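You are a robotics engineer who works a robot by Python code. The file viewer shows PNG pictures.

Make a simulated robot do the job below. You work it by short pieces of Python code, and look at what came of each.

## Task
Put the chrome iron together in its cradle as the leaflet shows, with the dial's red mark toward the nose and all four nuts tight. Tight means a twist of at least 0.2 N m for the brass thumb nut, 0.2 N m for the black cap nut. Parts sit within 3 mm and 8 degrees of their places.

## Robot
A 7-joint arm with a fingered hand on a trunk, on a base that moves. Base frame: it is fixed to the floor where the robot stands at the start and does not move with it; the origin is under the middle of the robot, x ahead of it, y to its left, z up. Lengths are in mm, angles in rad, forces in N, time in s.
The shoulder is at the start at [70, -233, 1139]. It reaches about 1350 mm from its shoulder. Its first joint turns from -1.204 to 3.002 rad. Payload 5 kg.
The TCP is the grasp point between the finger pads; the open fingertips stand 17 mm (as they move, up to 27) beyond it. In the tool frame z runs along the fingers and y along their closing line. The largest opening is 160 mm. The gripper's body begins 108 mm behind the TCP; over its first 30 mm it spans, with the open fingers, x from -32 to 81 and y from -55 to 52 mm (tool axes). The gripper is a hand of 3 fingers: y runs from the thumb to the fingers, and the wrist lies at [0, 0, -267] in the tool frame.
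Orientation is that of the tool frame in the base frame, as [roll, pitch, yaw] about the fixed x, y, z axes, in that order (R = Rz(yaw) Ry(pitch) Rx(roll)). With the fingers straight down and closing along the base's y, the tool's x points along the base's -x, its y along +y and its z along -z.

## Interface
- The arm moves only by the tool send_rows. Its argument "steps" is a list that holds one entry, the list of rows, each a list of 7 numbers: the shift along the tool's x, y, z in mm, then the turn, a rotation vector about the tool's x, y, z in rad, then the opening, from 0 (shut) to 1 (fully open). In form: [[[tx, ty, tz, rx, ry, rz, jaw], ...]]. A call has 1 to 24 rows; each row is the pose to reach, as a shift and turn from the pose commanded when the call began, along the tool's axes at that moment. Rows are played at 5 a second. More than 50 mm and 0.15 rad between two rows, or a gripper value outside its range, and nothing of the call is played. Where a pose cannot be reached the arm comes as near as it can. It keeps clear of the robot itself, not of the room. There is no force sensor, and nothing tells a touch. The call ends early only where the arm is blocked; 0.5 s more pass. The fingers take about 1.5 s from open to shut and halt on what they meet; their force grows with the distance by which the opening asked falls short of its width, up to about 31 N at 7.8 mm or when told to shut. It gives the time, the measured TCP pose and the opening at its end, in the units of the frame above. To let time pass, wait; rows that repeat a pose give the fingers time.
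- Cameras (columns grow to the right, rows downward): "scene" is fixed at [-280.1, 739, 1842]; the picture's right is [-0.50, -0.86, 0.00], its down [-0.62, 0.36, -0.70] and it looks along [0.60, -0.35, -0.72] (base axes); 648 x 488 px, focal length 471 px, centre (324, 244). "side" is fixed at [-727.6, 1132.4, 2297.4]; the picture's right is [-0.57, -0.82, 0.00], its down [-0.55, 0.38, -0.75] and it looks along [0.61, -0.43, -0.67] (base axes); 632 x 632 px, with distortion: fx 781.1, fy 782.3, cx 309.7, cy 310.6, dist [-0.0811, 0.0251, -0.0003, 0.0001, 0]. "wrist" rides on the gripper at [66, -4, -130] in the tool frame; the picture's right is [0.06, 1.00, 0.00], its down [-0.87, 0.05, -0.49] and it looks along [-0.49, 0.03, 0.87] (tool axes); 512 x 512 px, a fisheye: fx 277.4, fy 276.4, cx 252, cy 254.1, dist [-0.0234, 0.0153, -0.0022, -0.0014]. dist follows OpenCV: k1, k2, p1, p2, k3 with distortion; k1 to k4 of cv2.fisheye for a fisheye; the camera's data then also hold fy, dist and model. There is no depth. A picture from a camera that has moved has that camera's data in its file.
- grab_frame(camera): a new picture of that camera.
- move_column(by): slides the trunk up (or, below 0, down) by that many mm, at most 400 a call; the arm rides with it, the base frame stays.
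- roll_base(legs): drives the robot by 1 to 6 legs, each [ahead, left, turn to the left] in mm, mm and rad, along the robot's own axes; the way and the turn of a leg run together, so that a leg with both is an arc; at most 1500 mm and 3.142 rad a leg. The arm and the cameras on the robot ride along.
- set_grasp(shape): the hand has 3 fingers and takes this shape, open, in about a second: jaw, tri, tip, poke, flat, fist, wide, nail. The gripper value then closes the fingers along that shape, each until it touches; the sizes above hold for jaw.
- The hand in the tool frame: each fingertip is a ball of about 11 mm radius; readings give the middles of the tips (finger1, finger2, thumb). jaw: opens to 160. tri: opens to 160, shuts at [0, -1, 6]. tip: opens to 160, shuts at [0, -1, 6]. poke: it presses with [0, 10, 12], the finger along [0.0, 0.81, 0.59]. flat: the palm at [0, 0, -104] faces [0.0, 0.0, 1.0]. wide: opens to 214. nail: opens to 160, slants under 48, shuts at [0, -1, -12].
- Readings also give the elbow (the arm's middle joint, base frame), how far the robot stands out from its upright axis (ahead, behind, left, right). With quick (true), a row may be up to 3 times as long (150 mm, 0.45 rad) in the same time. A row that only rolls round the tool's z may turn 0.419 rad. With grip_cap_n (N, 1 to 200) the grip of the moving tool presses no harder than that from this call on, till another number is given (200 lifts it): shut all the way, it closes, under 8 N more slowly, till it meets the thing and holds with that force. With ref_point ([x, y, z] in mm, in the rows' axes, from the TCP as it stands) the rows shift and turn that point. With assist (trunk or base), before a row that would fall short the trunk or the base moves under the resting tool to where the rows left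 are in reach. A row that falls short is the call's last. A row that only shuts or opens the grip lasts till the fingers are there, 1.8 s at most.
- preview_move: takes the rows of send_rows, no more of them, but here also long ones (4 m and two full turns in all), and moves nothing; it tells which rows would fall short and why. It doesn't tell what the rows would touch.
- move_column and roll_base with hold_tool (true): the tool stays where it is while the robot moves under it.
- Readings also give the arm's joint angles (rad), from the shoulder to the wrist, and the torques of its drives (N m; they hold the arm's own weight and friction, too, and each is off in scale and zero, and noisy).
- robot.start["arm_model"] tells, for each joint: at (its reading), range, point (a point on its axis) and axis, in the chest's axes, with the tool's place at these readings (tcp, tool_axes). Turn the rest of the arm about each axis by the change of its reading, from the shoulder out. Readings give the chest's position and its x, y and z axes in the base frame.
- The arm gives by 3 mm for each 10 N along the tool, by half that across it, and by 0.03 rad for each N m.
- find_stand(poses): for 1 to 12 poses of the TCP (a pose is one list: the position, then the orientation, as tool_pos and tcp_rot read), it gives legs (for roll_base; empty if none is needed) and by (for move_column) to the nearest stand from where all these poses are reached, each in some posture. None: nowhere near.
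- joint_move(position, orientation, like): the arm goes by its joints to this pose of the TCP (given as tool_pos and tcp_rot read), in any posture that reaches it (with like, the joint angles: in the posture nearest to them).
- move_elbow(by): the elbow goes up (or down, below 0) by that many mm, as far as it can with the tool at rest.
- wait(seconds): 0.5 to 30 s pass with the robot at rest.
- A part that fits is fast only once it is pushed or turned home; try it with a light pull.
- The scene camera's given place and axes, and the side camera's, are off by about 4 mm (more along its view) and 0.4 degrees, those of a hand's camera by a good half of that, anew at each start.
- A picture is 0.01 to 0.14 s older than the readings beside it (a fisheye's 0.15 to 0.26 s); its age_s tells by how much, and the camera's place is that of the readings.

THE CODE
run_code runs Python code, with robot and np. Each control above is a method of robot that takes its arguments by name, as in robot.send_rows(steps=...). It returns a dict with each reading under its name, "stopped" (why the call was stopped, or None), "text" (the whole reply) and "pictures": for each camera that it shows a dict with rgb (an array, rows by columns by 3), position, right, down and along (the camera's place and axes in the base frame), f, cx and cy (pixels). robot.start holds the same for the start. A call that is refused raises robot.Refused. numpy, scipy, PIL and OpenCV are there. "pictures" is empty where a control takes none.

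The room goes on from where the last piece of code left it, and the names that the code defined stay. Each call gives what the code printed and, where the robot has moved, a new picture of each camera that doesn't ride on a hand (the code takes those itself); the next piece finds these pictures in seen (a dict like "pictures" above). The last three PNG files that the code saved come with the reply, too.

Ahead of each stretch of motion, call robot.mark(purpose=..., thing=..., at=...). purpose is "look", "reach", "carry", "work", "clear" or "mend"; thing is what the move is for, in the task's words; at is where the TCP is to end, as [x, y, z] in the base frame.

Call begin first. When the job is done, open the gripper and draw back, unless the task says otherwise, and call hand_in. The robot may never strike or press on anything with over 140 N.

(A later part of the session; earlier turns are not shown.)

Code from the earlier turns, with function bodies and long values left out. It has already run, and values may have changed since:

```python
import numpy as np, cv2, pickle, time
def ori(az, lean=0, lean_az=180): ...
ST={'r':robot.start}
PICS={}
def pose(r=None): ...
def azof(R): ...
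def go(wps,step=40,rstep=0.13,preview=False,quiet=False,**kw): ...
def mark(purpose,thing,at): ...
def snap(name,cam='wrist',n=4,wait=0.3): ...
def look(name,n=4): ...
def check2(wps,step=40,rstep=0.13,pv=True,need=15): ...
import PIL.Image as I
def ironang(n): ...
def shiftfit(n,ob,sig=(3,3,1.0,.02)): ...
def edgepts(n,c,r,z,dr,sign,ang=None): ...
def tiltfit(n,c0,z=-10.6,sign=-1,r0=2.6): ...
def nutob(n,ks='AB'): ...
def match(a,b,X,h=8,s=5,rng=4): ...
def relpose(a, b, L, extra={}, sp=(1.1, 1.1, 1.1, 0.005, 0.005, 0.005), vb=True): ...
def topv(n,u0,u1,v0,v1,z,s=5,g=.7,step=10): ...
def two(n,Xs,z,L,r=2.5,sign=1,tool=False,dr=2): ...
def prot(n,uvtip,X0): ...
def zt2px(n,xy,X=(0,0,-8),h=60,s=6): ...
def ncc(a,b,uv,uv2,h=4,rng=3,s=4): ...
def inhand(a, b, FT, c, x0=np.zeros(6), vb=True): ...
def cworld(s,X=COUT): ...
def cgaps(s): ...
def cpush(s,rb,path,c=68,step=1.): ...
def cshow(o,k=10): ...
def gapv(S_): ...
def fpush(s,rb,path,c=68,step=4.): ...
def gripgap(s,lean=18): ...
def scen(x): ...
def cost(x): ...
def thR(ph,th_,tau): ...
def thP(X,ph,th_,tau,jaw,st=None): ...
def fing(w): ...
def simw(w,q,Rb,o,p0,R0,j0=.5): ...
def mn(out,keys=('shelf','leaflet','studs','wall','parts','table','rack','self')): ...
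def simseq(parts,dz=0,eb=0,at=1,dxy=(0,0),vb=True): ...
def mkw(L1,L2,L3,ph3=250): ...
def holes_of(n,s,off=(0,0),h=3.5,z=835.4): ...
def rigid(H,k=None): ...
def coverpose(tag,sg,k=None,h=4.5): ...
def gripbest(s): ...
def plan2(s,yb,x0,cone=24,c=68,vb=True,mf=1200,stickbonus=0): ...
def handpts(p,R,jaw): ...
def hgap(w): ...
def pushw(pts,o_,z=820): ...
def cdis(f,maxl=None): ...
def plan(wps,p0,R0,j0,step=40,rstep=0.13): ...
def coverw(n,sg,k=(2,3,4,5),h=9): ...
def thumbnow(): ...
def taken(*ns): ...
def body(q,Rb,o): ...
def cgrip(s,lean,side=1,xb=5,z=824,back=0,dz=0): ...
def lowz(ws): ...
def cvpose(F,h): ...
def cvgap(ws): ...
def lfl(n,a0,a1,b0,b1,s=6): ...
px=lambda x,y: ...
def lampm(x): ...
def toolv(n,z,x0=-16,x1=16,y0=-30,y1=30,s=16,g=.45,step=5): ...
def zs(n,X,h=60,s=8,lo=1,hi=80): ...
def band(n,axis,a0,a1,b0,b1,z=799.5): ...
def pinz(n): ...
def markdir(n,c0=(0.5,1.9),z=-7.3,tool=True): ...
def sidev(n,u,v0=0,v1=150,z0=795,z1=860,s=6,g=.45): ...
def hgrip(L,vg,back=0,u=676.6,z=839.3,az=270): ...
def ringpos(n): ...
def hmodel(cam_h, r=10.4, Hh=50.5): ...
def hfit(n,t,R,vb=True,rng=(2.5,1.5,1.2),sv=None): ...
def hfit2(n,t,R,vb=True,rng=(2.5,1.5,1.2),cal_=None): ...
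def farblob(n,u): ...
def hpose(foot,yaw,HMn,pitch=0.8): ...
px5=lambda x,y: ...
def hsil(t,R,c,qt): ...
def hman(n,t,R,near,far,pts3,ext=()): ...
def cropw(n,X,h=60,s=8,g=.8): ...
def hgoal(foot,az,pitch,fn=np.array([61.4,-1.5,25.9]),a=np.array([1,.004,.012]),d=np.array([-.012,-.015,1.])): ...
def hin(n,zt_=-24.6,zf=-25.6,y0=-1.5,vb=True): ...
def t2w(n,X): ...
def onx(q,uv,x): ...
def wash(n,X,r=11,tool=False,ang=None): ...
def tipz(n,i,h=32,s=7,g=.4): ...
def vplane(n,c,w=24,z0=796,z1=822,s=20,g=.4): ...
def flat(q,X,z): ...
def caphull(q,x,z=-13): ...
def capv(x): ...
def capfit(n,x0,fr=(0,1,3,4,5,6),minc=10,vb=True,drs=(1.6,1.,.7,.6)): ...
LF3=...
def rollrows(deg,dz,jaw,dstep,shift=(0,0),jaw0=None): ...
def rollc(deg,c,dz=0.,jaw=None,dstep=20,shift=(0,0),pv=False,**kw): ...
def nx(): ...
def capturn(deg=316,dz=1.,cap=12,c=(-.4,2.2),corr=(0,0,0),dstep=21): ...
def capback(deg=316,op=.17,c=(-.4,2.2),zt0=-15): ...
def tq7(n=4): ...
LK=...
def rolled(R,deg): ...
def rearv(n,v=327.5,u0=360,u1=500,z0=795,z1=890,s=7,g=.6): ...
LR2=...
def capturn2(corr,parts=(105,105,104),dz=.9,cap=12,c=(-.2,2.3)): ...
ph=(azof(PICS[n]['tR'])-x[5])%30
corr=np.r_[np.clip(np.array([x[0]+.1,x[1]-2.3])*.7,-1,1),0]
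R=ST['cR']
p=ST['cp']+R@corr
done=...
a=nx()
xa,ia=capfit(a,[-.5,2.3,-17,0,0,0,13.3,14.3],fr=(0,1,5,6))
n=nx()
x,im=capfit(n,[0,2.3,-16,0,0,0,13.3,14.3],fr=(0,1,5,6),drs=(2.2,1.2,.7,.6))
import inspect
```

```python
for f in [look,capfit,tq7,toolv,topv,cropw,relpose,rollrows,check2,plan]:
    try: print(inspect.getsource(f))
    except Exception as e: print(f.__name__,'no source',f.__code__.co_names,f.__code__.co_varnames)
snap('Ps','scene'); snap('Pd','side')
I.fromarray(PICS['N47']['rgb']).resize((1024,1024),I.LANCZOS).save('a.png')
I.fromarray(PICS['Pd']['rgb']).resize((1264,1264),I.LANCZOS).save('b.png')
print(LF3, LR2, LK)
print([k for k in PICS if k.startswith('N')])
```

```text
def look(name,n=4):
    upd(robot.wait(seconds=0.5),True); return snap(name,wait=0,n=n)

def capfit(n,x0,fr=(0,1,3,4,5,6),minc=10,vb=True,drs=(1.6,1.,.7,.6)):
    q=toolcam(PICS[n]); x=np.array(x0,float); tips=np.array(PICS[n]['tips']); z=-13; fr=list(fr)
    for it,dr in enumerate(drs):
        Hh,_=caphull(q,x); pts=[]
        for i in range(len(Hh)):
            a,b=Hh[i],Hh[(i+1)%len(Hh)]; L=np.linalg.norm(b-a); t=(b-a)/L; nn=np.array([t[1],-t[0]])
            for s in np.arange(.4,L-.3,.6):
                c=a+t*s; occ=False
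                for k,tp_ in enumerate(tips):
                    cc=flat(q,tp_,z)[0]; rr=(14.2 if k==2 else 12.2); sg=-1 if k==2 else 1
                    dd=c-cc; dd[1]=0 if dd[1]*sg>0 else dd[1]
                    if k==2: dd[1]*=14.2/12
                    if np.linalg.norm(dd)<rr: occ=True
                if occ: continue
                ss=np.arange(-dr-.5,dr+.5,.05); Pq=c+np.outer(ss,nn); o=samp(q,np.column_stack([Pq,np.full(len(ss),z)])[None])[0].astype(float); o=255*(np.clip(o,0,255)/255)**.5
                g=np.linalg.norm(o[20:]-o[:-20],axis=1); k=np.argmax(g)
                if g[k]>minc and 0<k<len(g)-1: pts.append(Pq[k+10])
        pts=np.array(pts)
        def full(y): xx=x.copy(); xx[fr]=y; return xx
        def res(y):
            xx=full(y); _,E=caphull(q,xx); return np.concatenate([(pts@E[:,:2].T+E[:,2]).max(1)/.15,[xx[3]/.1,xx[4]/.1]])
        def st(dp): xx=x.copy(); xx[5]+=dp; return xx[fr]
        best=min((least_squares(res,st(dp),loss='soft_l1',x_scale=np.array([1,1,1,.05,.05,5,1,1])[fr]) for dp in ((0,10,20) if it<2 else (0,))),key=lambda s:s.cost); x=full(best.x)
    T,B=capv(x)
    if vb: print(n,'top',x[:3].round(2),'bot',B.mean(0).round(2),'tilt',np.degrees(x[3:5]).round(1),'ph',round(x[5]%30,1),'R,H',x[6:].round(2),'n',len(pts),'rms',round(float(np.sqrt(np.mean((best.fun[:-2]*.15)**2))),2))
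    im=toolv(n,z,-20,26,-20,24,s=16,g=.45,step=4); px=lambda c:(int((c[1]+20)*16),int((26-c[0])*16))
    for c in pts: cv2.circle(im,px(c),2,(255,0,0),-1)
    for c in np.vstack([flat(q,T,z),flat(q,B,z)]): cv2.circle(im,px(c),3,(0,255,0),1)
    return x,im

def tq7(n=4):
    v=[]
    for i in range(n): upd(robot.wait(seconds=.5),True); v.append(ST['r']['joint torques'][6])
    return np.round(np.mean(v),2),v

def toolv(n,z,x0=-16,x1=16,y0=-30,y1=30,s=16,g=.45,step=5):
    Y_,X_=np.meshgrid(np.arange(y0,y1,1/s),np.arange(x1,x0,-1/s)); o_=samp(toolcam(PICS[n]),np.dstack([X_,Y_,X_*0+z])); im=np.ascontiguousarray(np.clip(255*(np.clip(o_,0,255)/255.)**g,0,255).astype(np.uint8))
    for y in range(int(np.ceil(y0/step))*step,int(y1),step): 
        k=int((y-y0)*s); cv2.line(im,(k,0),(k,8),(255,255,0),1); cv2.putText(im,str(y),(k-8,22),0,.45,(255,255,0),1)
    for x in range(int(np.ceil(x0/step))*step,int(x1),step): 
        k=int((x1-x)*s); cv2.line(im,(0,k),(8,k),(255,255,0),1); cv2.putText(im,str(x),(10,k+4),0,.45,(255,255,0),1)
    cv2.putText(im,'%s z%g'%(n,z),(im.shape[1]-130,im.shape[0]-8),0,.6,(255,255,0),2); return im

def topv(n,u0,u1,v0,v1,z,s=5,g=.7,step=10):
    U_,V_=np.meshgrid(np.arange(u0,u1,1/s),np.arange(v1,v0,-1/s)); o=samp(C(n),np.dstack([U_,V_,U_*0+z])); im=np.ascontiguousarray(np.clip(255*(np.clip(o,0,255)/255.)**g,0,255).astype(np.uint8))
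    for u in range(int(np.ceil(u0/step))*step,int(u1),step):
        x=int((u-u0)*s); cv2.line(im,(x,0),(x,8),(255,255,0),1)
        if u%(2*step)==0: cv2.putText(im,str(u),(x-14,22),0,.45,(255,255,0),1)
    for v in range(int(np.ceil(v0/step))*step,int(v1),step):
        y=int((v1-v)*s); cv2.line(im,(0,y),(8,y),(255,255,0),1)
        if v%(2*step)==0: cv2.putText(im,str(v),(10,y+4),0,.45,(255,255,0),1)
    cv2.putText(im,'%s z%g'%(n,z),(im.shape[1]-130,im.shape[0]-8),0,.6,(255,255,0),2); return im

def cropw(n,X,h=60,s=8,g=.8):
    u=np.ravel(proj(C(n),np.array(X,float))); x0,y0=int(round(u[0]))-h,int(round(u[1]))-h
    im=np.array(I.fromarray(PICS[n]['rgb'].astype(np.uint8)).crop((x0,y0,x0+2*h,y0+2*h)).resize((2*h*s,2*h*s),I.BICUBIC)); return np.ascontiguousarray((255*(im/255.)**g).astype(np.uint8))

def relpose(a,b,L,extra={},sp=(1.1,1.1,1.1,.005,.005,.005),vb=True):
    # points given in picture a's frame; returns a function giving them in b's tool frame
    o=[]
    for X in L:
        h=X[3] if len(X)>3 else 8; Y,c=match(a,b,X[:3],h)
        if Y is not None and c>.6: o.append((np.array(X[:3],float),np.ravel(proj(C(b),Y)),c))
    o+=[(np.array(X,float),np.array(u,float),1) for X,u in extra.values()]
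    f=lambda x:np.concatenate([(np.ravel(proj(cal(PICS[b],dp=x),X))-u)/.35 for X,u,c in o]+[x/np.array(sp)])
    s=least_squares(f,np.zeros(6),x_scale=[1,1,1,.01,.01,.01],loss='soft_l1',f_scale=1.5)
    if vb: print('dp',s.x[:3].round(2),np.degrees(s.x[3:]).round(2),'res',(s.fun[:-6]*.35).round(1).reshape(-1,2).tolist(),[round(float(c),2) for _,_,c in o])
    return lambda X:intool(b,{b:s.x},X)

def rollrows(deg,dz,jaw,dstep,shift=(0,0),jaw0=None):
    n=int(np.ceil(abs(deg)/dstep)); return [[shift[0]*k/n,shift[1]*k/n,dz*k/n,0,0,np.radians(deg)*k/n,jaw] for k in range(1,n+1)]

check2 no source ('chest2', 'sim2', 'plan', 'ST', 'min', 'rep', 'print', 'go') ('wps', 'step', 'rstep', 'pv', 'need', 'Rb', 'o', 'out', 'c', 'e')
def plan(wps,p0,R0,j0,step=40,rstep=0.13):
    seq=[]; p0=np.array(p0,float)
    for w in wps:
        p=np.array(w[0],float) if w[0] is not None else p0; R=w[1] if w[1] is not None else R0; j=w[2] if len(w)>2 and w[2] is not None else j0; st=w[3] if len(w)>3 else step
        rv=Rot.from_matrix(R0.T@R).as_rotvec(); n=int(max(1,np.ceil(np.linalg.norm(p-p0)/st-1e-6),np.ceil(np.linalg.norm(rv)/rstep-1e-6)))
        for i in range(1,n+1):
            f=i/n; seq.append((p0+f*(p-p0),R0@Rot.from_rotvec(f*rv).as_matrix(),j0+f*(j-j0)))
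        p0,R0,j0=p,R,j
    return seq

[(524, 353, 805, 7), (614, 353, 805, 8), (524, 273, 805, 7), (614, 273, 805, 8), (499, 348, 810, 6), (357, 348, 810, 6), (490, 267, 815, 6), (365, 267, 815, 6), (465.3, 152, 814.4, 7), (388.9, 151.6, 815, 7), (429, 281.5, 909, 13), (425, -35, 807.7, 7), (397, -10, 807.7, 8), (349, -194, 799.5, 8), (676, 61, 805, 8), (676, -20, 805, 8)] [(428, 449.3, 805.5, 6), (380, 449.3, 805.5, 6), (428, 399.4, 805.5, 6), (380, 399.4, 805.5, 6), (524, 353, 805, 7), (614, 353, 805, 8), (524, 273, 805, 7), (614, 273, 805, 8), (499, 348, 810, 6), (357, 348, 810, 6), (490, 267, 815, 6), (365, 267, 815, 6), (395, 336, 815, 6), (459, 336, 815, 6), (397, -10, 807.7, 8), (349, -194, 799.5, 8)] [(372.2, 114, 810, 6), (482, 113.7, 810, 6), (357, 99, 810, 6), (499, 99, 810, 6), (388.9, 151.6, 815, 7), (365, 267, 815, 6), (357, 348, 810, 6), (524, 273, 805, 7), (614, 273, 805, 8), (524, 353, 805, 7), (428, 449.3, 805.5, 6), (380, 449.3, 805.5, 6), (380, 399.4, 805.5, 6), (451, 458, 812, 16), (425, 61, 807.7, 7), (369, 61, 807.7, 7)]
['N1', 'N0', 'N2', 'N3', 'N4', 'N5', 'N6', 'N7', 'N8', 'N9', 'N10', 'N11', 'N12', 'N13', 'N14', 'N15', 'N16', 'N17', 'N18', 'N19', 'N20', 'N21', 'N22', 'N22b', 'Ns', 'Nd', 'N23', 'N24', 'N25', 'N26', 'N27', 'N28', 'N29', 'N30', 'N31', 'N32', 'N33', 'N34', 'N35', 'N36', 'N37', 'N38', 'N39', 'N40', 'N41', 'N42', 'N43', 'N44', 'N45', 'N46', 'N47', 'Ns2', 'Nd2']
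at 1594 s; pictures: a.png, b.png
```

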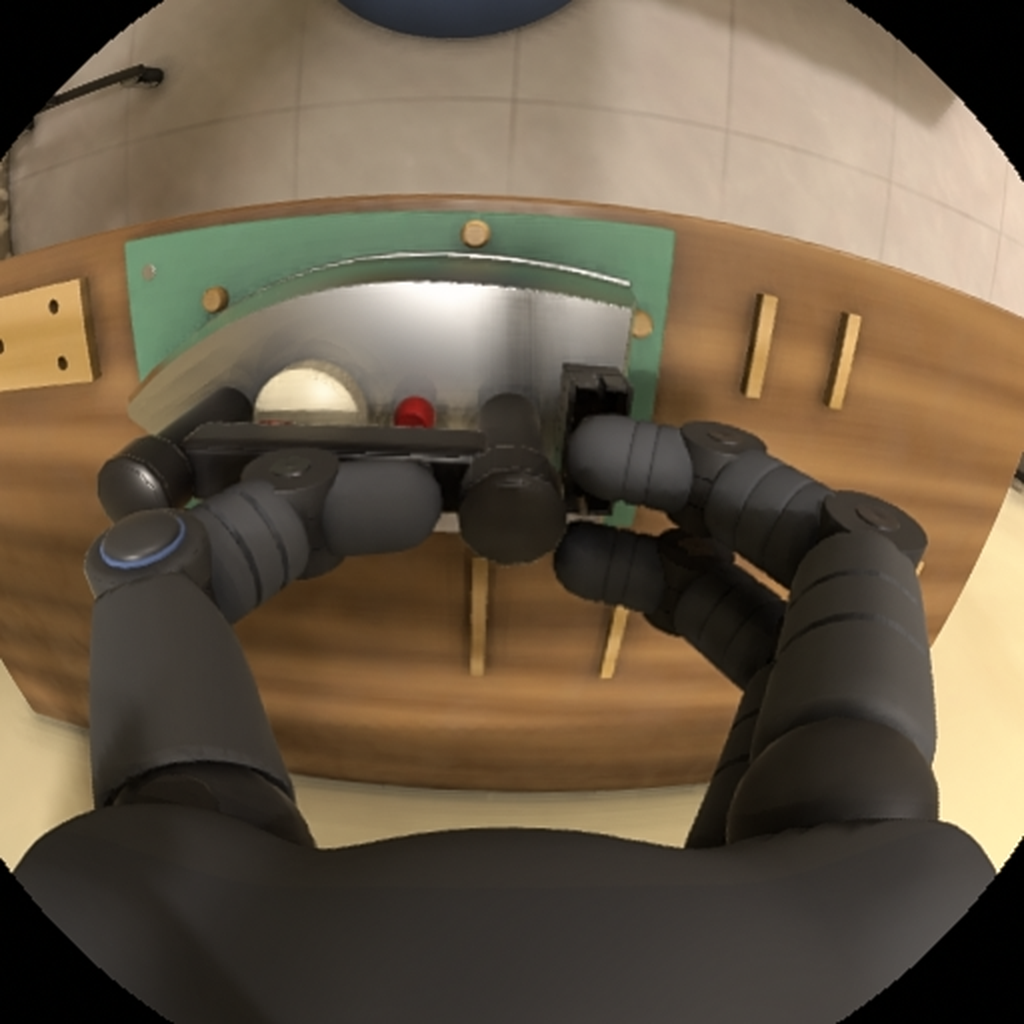

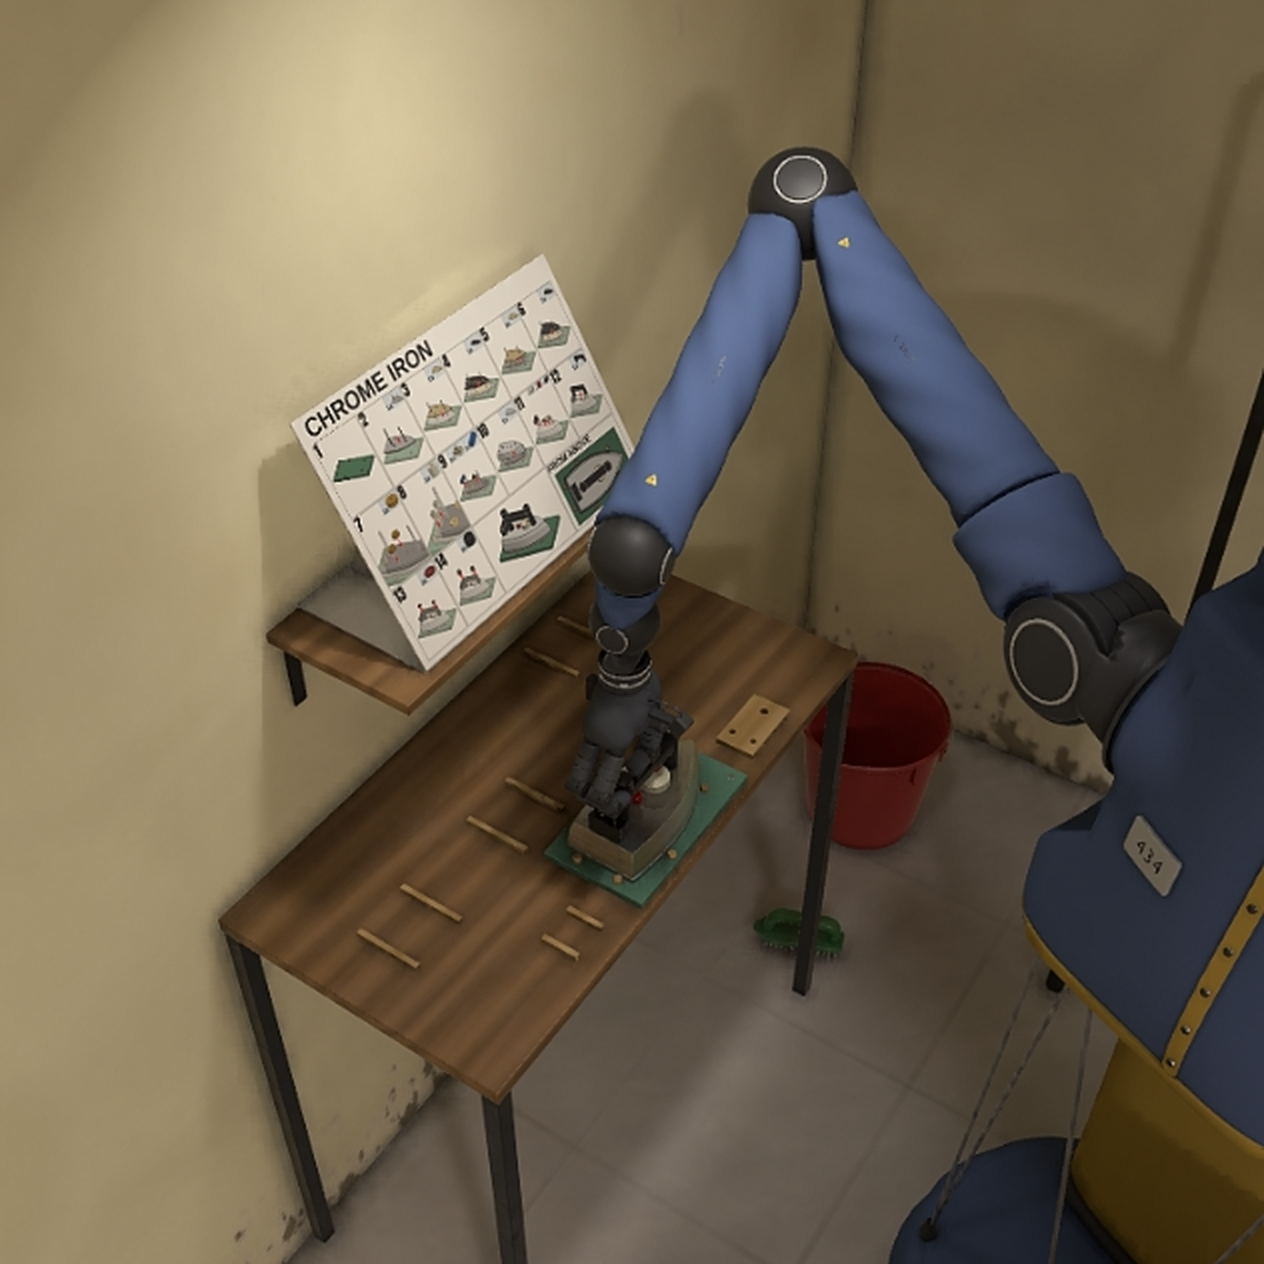

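```python
for k in range(14,48):
    n='N%d'%k; q=PICS[n]; print(n,np.round(q['tp'],1) if 'tp' in q else list(q.keys()),round(azof(q['tR']),1),np.array(q['tips']).round(1).tolist())
print(ST['cp'],azof(ST['cR']))
```

```text
N14 [426.9 175.7 912.1] 111.9 [[15.9, 15.0, -12.2], [-15.5, 16.0, -12.3], [-0.2, -20.1, -12.8]]
N15 [426.9 176.  912.3] 68.2 [[15.0, 24.7, -11.8], [-15.3, 24.4, -12.1], [-0.6, -25.8, -12.3]]
N16 [427.9 174.6 910.1] 111.8 [[15.3, 15.3, -12.0], [-15.3, 16.0, -12.3], [0.6, -20.7, -14.0]]
N17 [427.  177.2 910.7] 68.4 [[14.9, 25.7, -11.4], [-15.4, 24.0, -10.6], [0.5, -25.5, -13.5]]
N18 [426.9 173.6 909.8] 112.1 [[15.2, 16.5, -11.5], [-15.4, 16.1, -12.0], [-0.6, -20.2, -12.3]]
N19 [428.2 174.3 909.8] 68.0 [[14.9, 24.0, -12.8], [-14.6, 24.2, -10.9], [-0.3, -25.4, -12.7]]
N20 [427.7 173.8 909.6] 111.7 [[14.8, 15.7, -12.2], [-14.6, 15.6, -12.0], [0.3, -19.7, -13.4]]
N21 [424.7 175.4 909.5] 68.1 [[14.8, 24.3, -11.8], [-14.7, 24.9, -11.5], [-0.2, -26.4, -13.2]]
N22 [425.3 174.9 909. ] 111.9 [[15.0, 10.1, -13.0], [-14.9, 15.6, -11.4], [0.2, -16.3, -16.3]]
N23 [428.  172.7 908.9] 182.2 [[14.7, 24.9, -12.3], [-14.7, 24.9, -12.3], [-0.1, -26.6, -12.7]]
N24 [428.9 171.1 910.4] 182.3 [[14.8, 15.8, -8.3], [-15.0, -6.0, -19.8], [-0.5, -13.1, -13.1]]
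N25 [424.9 167.3 913.1] 146.5 [[15.5, -12.0, -21.9], [-15.0, -8.8, -21.7], [0.3, -8.9, -9.6]]
N26 [427.8 174.5 908.4] 146.2 [[15.3, 25.7, -11.2], [-14.9, 26.0, -12.0], [0.4, -27.6, -13.5]]
N27 [427.5 173.1 938.4] 146.2 [[15.3, 25.7, -11.2], [-14.9, 26.0, -12.0], [0.4, -27.6, -13.5]]
N28 [445.1 461.  866.6] 62.2 [[15.3, 25.7, -11.2], [-14.9, 26.0, -12.0], [0.4, -27.6, -13.5]]
N29 [450.  460.2 803.9] 62.1 [[14.8, 25.7, -12.0], [-14.8, 25.2, -12.4], [0.1, -25.6, -12.8]]
N30 [449.4 460.8 800.2] 62.1 [[15.1, 17.2, -12.3], [-15.5, 18.9, -12.8], [0.2, -20.7, -13.5]]
N31 [451.4 459.9 817.5] 62.1 [[15.1, 17.2, -12.3], [-15.5, 18.9, -12.8], [0.2, -20.7, -13.5]]
N32 [430.4 279.3 973.5] 76.8 [[15.1, 17.2, -12.3], [-15.5, 18.9, -12.8], [0.2, -20.7, -13.5]]
N33 [426.9 284.2 925.1] 76.8 [[15.1, 17.2, -12.3], [-15.5, 18.9, -12.8], [0.2, -20.7, -13.5]]
N34 [427.6 283.3 915.9] 77.0 [[15.6, 17.2, -12.1], [-15.4, 17.8, -11.4], [-0.1, -19.8, -13.9]]
N35 [427.4 282.1 916. ] 125.3 [[15.6, 17.2, -12.1], [-15.0, 17.8, -11.2], [-0.1, -19.8, -13.9]]
N36 [426.9 283.2 914.8] 79.4 [[15.0, 24.5, -12.2], [-14.8, 24.6, -12.2], [-0.3, -26.0, -13.1]]
N37 [428.5 283.3 913.7] 124.8 [[15.6, 15.9, -12.2], [-14.6, 17.8, -11.3], [-0.3, -21.1, -13.7]]
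N38 [426.6 283.8 912.1] 78.9 [[15.0, 24.5, -12.0], [-14.7, 23.9, -10.8], [0.7, -25.3, -13.6]]
N39 [426.3 282.6 912.7] 124.9 [[14.7, 15.7, -12.2], [-15.6, 18.7, -11.6], [0.2, -21.1, -14.5]]
N40 [427.6 282.5 912.4] 79.2 [[14.5, 24.9, -12.2], [-15.6, 25.4, -10.5], [-0.1, -26.0, -14.7]]
N41 [427.3 282.2 910.2] 125.0 [[15.1, 14.9, -11.6], [-15.0, 16.4, -12.2], [-0.1, -20.8, -12.6]]
N42 [427.3 283.2 910.3] 79.2 [[15.5, 24.1, -12.4], [-14.9, 23.8, -11.5], [-0.6, -26.5, -13.1]]
N43 [426.8 281.6 909.3] 125.5 [[15.0, 15.0, -12.0], [-15.0, 17.7, -11.8], [0.4, -19.4, -12.9]]
N44 [426.9 283.6 909.8] 115.2 [[14.7, 13.9, -12.2], [-15.0, 18.1, -10.7], [0.4, -19.4, -12.9]]
N45 [430.1 280.4 910.7] 215.3 [[15.4, 24.7, -12.2], [-14.6, 25.2, -10.5], [0.2, -25.5, -13.3]]
N46 [427.4 279.9 909.3] 179.6 [[15.1, 12.5, -11.3], [-14.7, 19.4, -11.2], [0.0, -19.1, -13.9]]
N47 [428.9 280.  910.4] 179.2 [[14.8, 24.8, -11.8], [-15.5, 25.1, -12.7], [0.2, -26.3, -13.6]]
[425.66 279.34 911.  ] 179.00000000000006
at 1594 s; pictures: none, as the robot has not moved
```

```python
mark('reach','front black cap nut',(428,172.3,909))
p=ST['cp'].copy()
go([(p+[0,0,31],ST['cR'],.18),((425.3,172.0,940),ori(188),.18)],quiet=True)
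n=nx(); look(n); print(n,pose()[0],ST['cp'],ST['r']['joint angles'],ST['r']['joint torques'])
x,im=capfit(n,[-.3,2.5,pose()[0][2]-926,0,0,0,13.3,14.3],fr=(0,1,5),drs=(3.,2.2,1.2,.7,.6)); print('world phase',(azof(PICS[n]['tR'])-x[5])%30)
I.fromarray(im).save('a.png'); I.fromarray(PICS[n]['rgb']).resize((1024,1024),I.LANCZOS).save('b.png')
```

```text
N48 [426.51 172.97 939.9 ] [425.3 172.  940. ] [0.375, 2.267, -0.946, 2.405, -0.806, 0.126, 1.442] [2.71, 35.77, 11.09, -4.91, 0.05, -0.03, 0.12]
N48 top [-0.41  3.46 13.9 ] bot [-0.41  3.46 28.2 ] tilt [0. 0.] ph 12.8 R,H [13.3 14.3] n 92 rms 0.21
world phase 25.429371639842486
at 1596 s; pictures: scene, side, a.png, b.png
```

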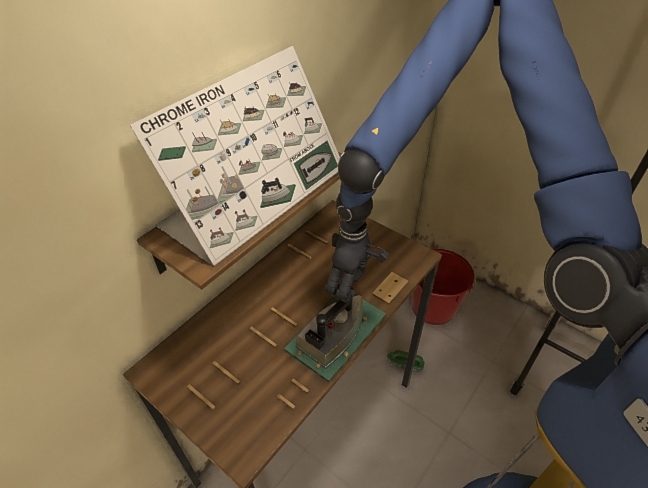

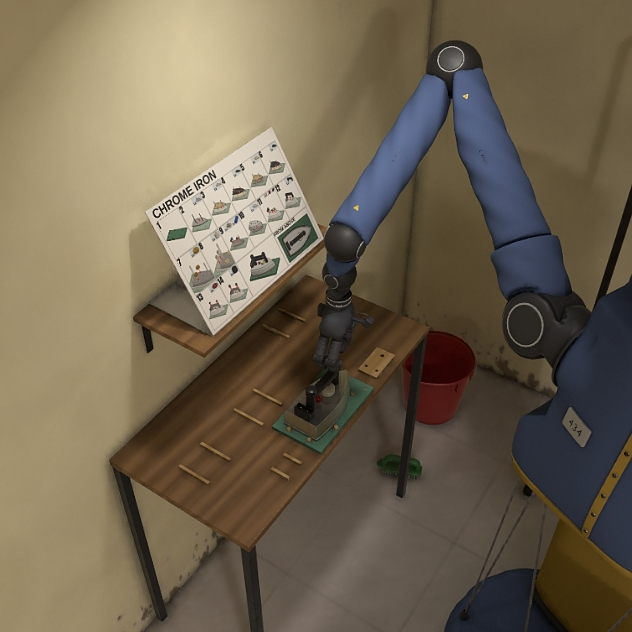

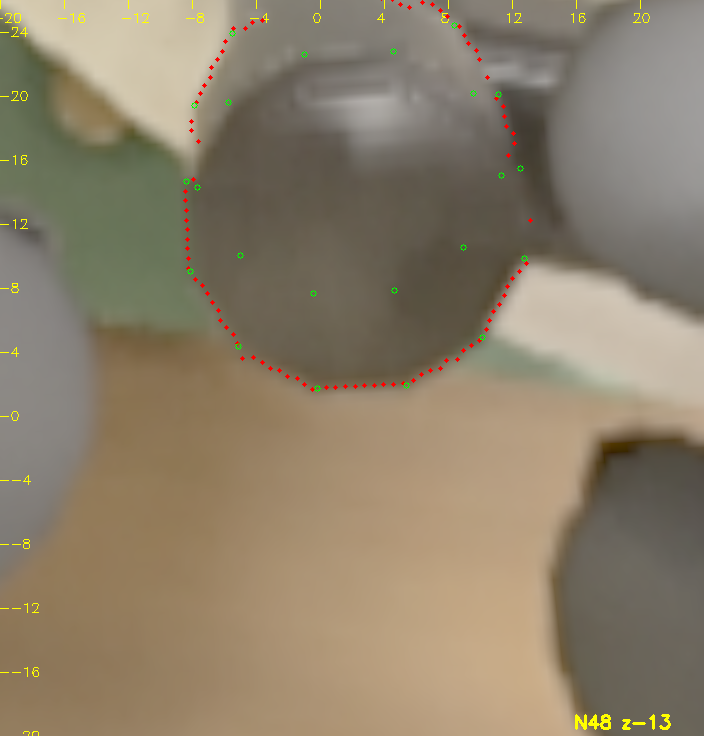

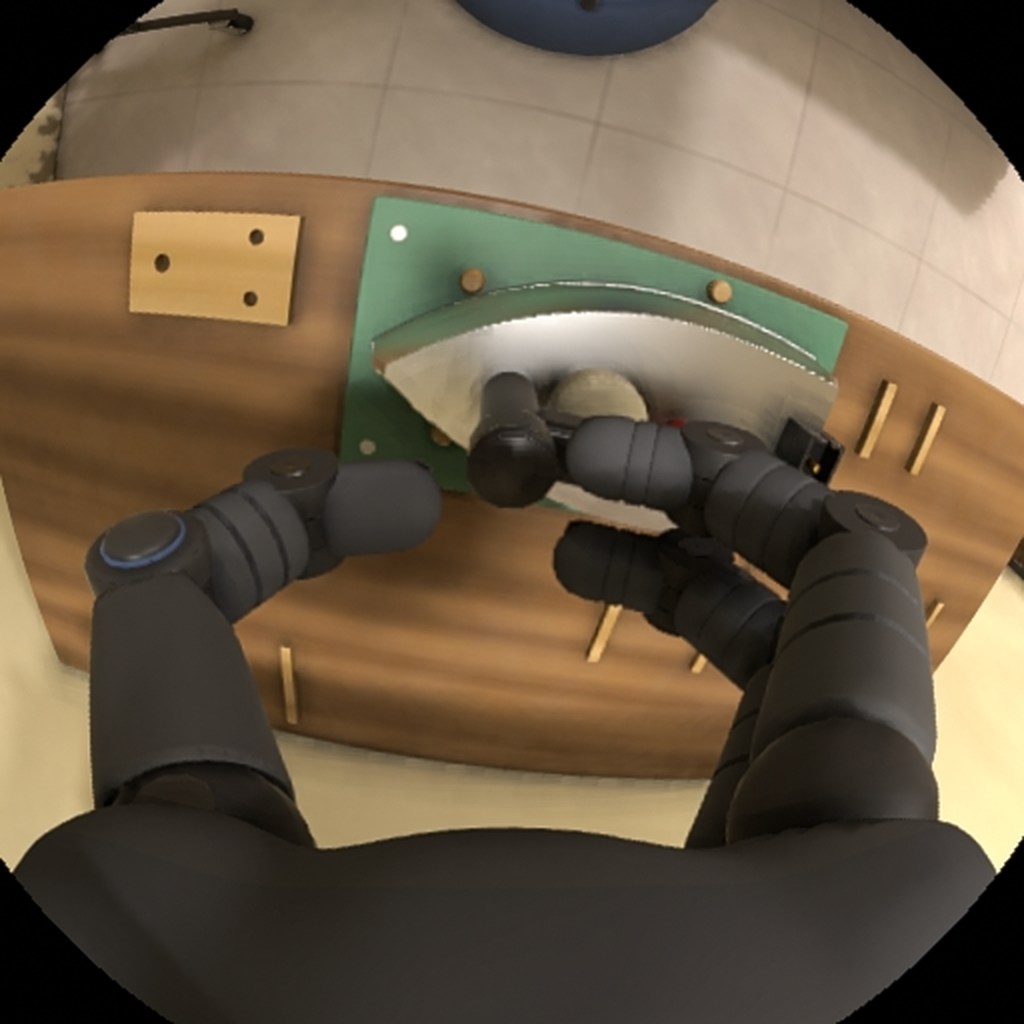

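```python
R=ST['cR']; p=ST['cp']+R@np.array([-.2,1.0,30.6])
go([(p,R,.18,16)],quiet=True)
n=nx(); look(n); print(n,pose()[0],ST['cp'],ST['r']['fingertips'],ST['r']['joint torques'])
ims=[]
for m in (n,'N45','N47','N23','N26'):
    x,im=capfit(m,[-.3,2.5,-16,0,0,0,13.3,14.3],fr=(0,1,2,5),drs=(2.2,1.2,.7,.6)); print('   world phase',round((azof(PICS[m]['tR'])-x[5])%30,1)); ims.append(im)
I.fromarray(np.hstack(ims[:2])).save('a.png'); I.fromarray(PICS[n]['rgb']).resize((1024,1024),I.LANCZOS).save('b.png')
```

```text
N49 [427.95 173.91 908.8 ] [425.36 173.02 909.4 ] [[14.8, 24.8, -11.8], [-15.5, 25.1, -12.7], [0.2, -26.3, -13.6]] [3.8, 38.07, 10.94, -2.36, -0.08, -0.05, 0.23]
N49 top [  0.47   2.71 -18.14] bot [ 0.47  2.71 -3.84] tilt [0. 0.] ph 13.6 R,H [13.3 14.3] n 135 rms 0.24
   world phase 24.7
N45 top [  2.45   2.12 -17.43] bot [ 2.45  2.12 -3.13] tilt [0. 0.] ph 12.5 R,H [13.3 14.3] n 124 rms 0.21
   world phase 22.8
N47 top [  0.2    3.11 -16.06] bot [ 0.2   3.11 -1.76] tilt [0. 0.] ph 5.7 R,H [13.3 14.3] n 130 rms 0.27
   world phase 23.5
N23 top [ -0.09   3.26 -16.4 ] bot [-0.09  3.26 -2.1 ] tilt [0. 0.] ph 7.4 R,H [13.3 14.3] n 117 rms 0.24
   world phase 24.7
N26 top [  0.96   3.23 -17.19] bot [ 0.96  3.23 -2.89] tilt [0. 0.] ph 29.8 R,H [13.3 14.3] n 129 rms 0.23
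   world phase 26.4
at 1597 s; pictures: scene, side, a.png, b.png
```

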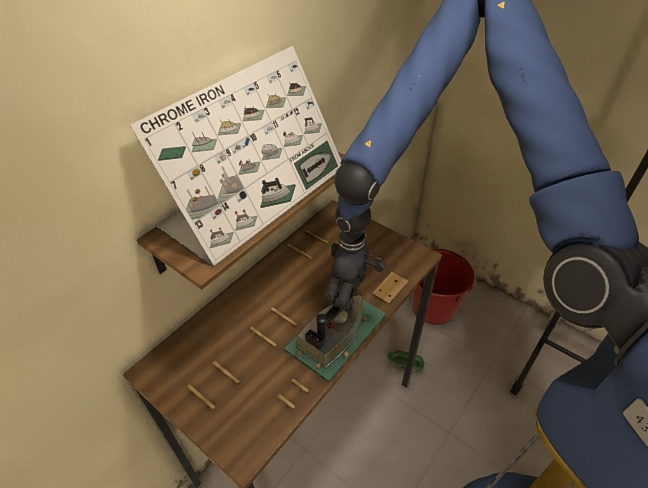

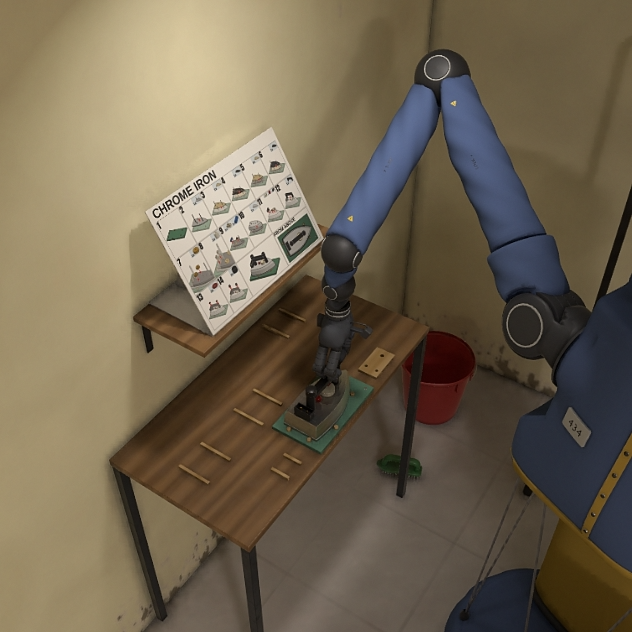

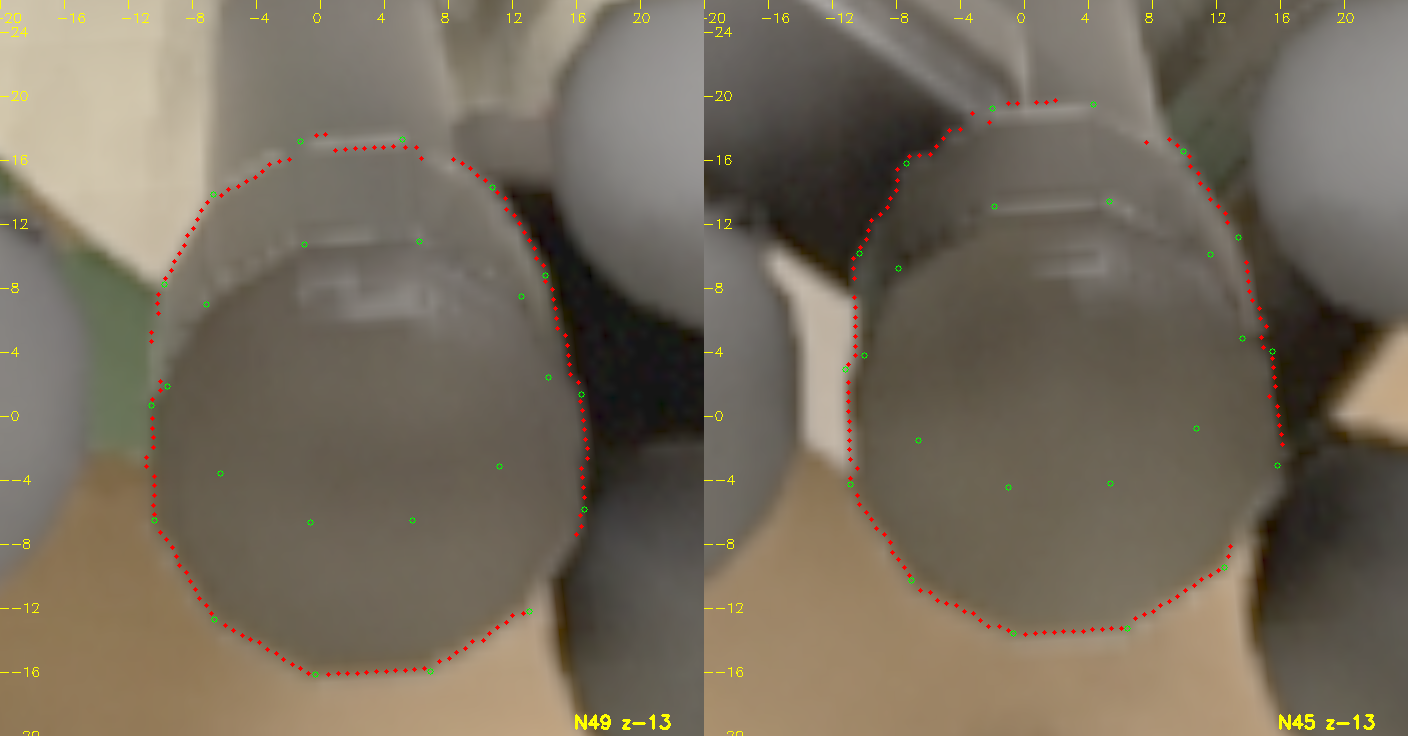

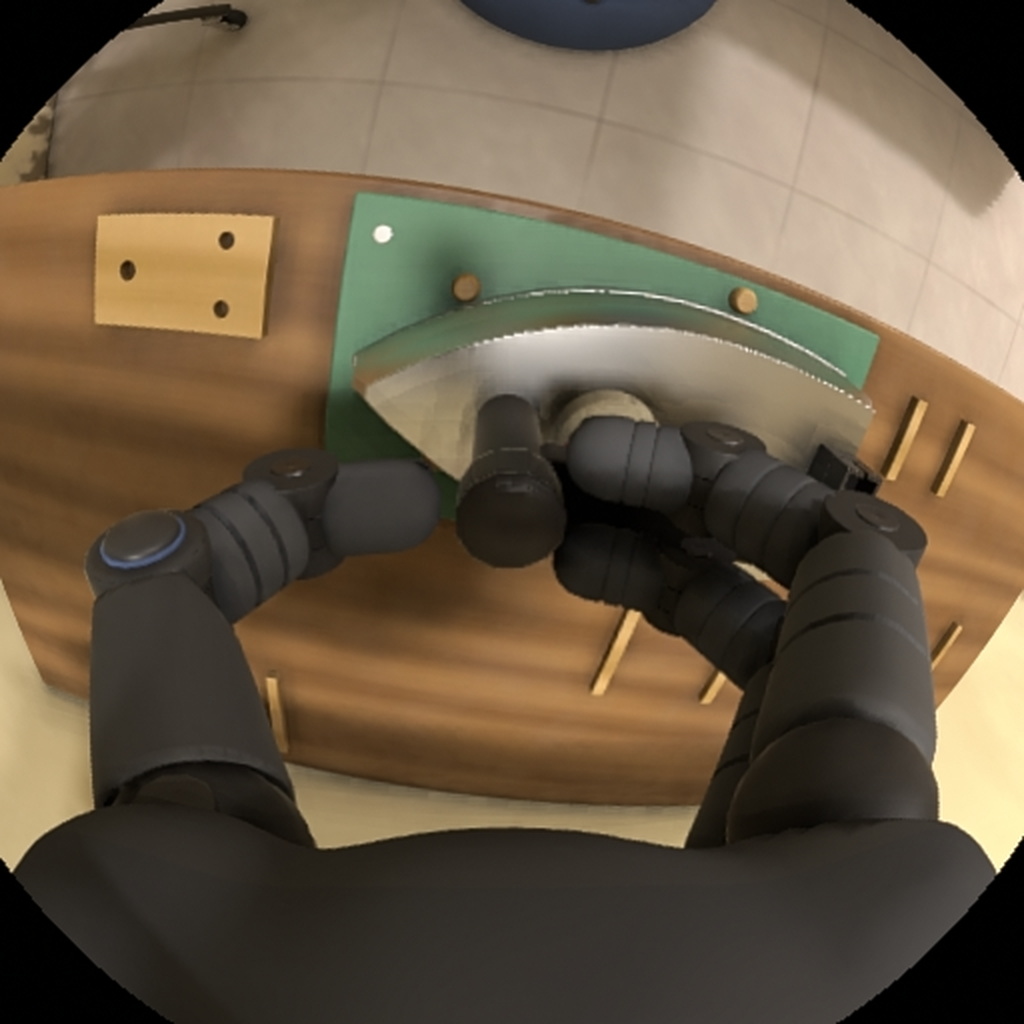

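```python
mark('work','front black cap nut',(428,173,909))
R=ST['cR']; p=ST['cp']+R@np.array([.4,.3,0])
go([(p,R,0.),(p,R,0.)],quiet=True,grip_cap_n=16)
tips=np.array(ST['r']['fingertips']); print(tips.tolist(),ST['r']['opening'],ST['r']['joint torques'],pose()[0])
if tips[0,1]>13 and tips[1,1]>13 and tips[:,2].min()>-15.5:
    rollc(18,(-.2,2.3),jaw=0.,dstep=9); print(ST['r']['fingertips'])
    n=nx(); look(n); print(n,pose()[0],ST['r']['fingertips'],ST['r']['joint torques'])
    x,im=capfit(n,[-.3,2.5,-17.5,0,0,0,13.3,14.3],fr=(0,1,5,6),drs=(2.2,1.2,.7,.6)); print('   world phase',round((azof(PICS[n]['tR'])-x[5])%30,1))
    I.fromarray(im).save('a.png'); I.fromarray(PICS[n]['rgb']).resize((1024,1024),I.LANCZOS).save('b.png')
```

```text
[[15.0, 17.4, -12.7], [-14.7, 18.0, -12.2], [0.2, -20.7, -14.1]] 16.9 [5.19, 39.03, 10.59, -3.87, -0.37, -0.2, 0.05] [427.75 174.21 908.5 ]
t 1599.7 stop None open 11.6 j7 1.751 tq [2.99, 37.83, 9.63, -2.18, -0.45, 0.47, 0.2] meas-cmd [ 3.2  1.2 -2. ]
[[15.0, 13.3, -13.0], [-15.6, 15.3, -11.9], [1.0, -17.8, -15.0]]
N50 [427.41 174.44 907.4 ] [[15.0, 13.3, -13.0], [-15.4, 14.8, -11.7], [0.2, -17.3, -15.6]] [2.07, 36.72, 10.11, -1.69, -0.76, 0.6, 0.17]
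N50 top [  0.15   2.84 -17.5 ] bot [ 0.15  2.84 -3.2 ] tilt [0. 0.] ph 26.3 R,H [13.31 14.3 ] n 47 rms 0.2
   world phase 24.1
at 1600 s; pictures: scene, side, a.png, b.png
```

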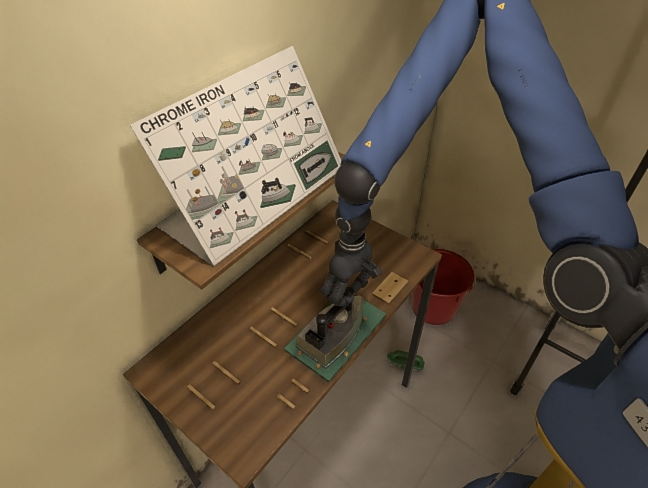

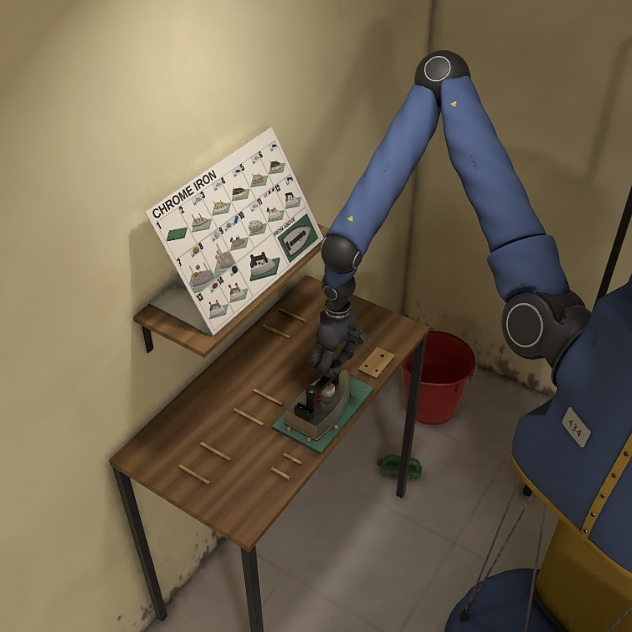

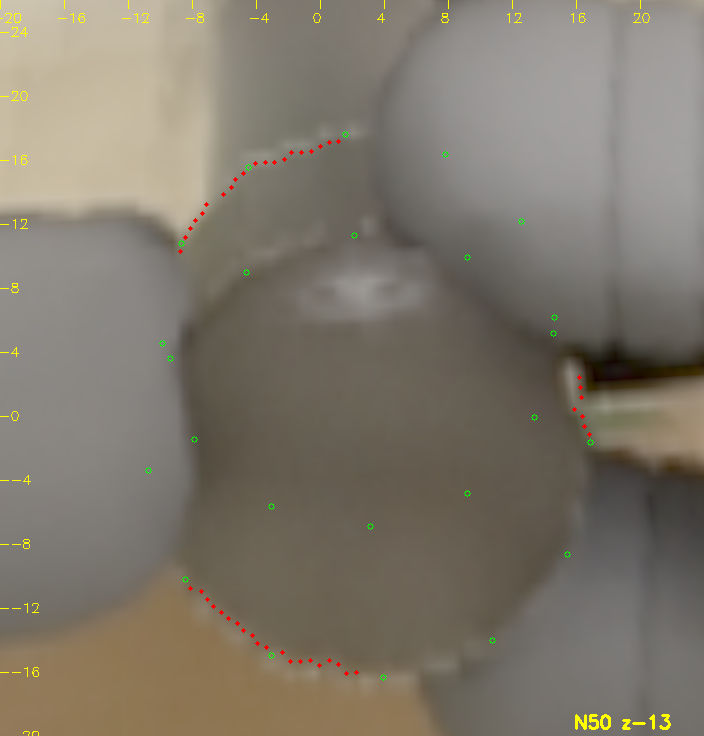

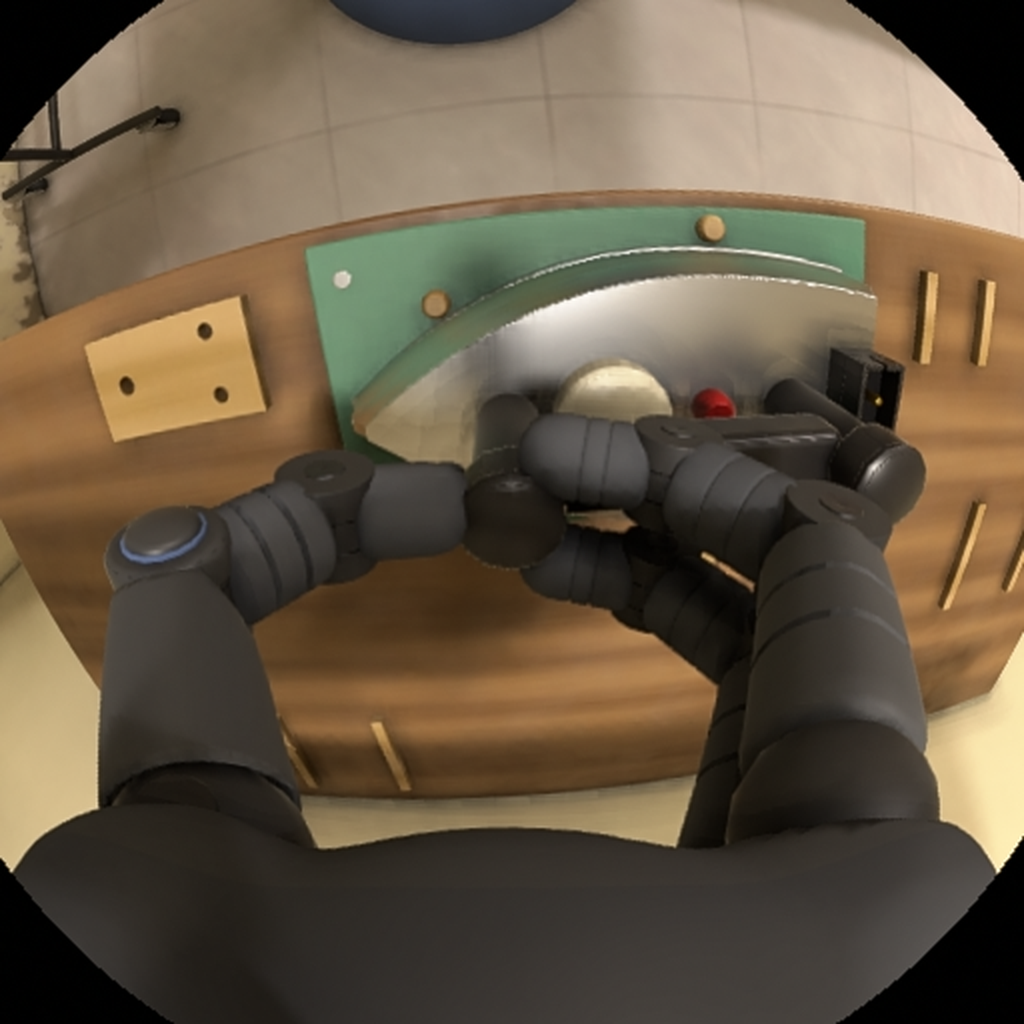

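```python
rollc(18,(-.2,2.3),jaw=0.,dstep=9); print(ST['r']['fingertips'])
n=nx(); look(n); print(n,pose()[0],ST['r']['fingertips'],ST['r']['joint torques'])
x,im=capfit(n,[-.3,2.5,-17.5,0,0,0,13.3,14.3],fr=(0,1,5,6),drs=(2.2,1.2,.7,.6)); print('   world phase',round((azof(PICS[n]['tR'])-x[5])%30,1))
I.fromarray(im).save('a.png'); I.fromarray(PICS[n]['rgb']).resize((1024,1024),I.LANCZOS).save('b.png')
```

```text
t 1601.0 stop None open 6.4 j7 2.065 tq [4.86, 38.46, 11.02, -3.67, 0.22, -0.11, 0.2] meas-cmd [ 2.4  0.3 -1.5]
[[15.1, 10.3, -13.0], [-14.4, 14.4, -12.1], [-0.1, -16.6, -13.9]]
N51 [425.96 174.04 908.  ] [[15.1, 10.3, -13.0], [-14.4, 14.4, -12.1], [-0.1, -16.6, -13.9]] [4.83, 38.17, 11.61, -4.35, 0.35, -0.29, 0.21]
N51 top [ -0.09   3.45 -17.5 ] bot [-0.09  3.45 -3.2 ] tilt [0. 0.] ph 11.9 R,H [13.21 14.3 ] n 37 rms 0.16
   world phase 20.5
at 1602 s; pictures: scene, side, a.png, b.png
```

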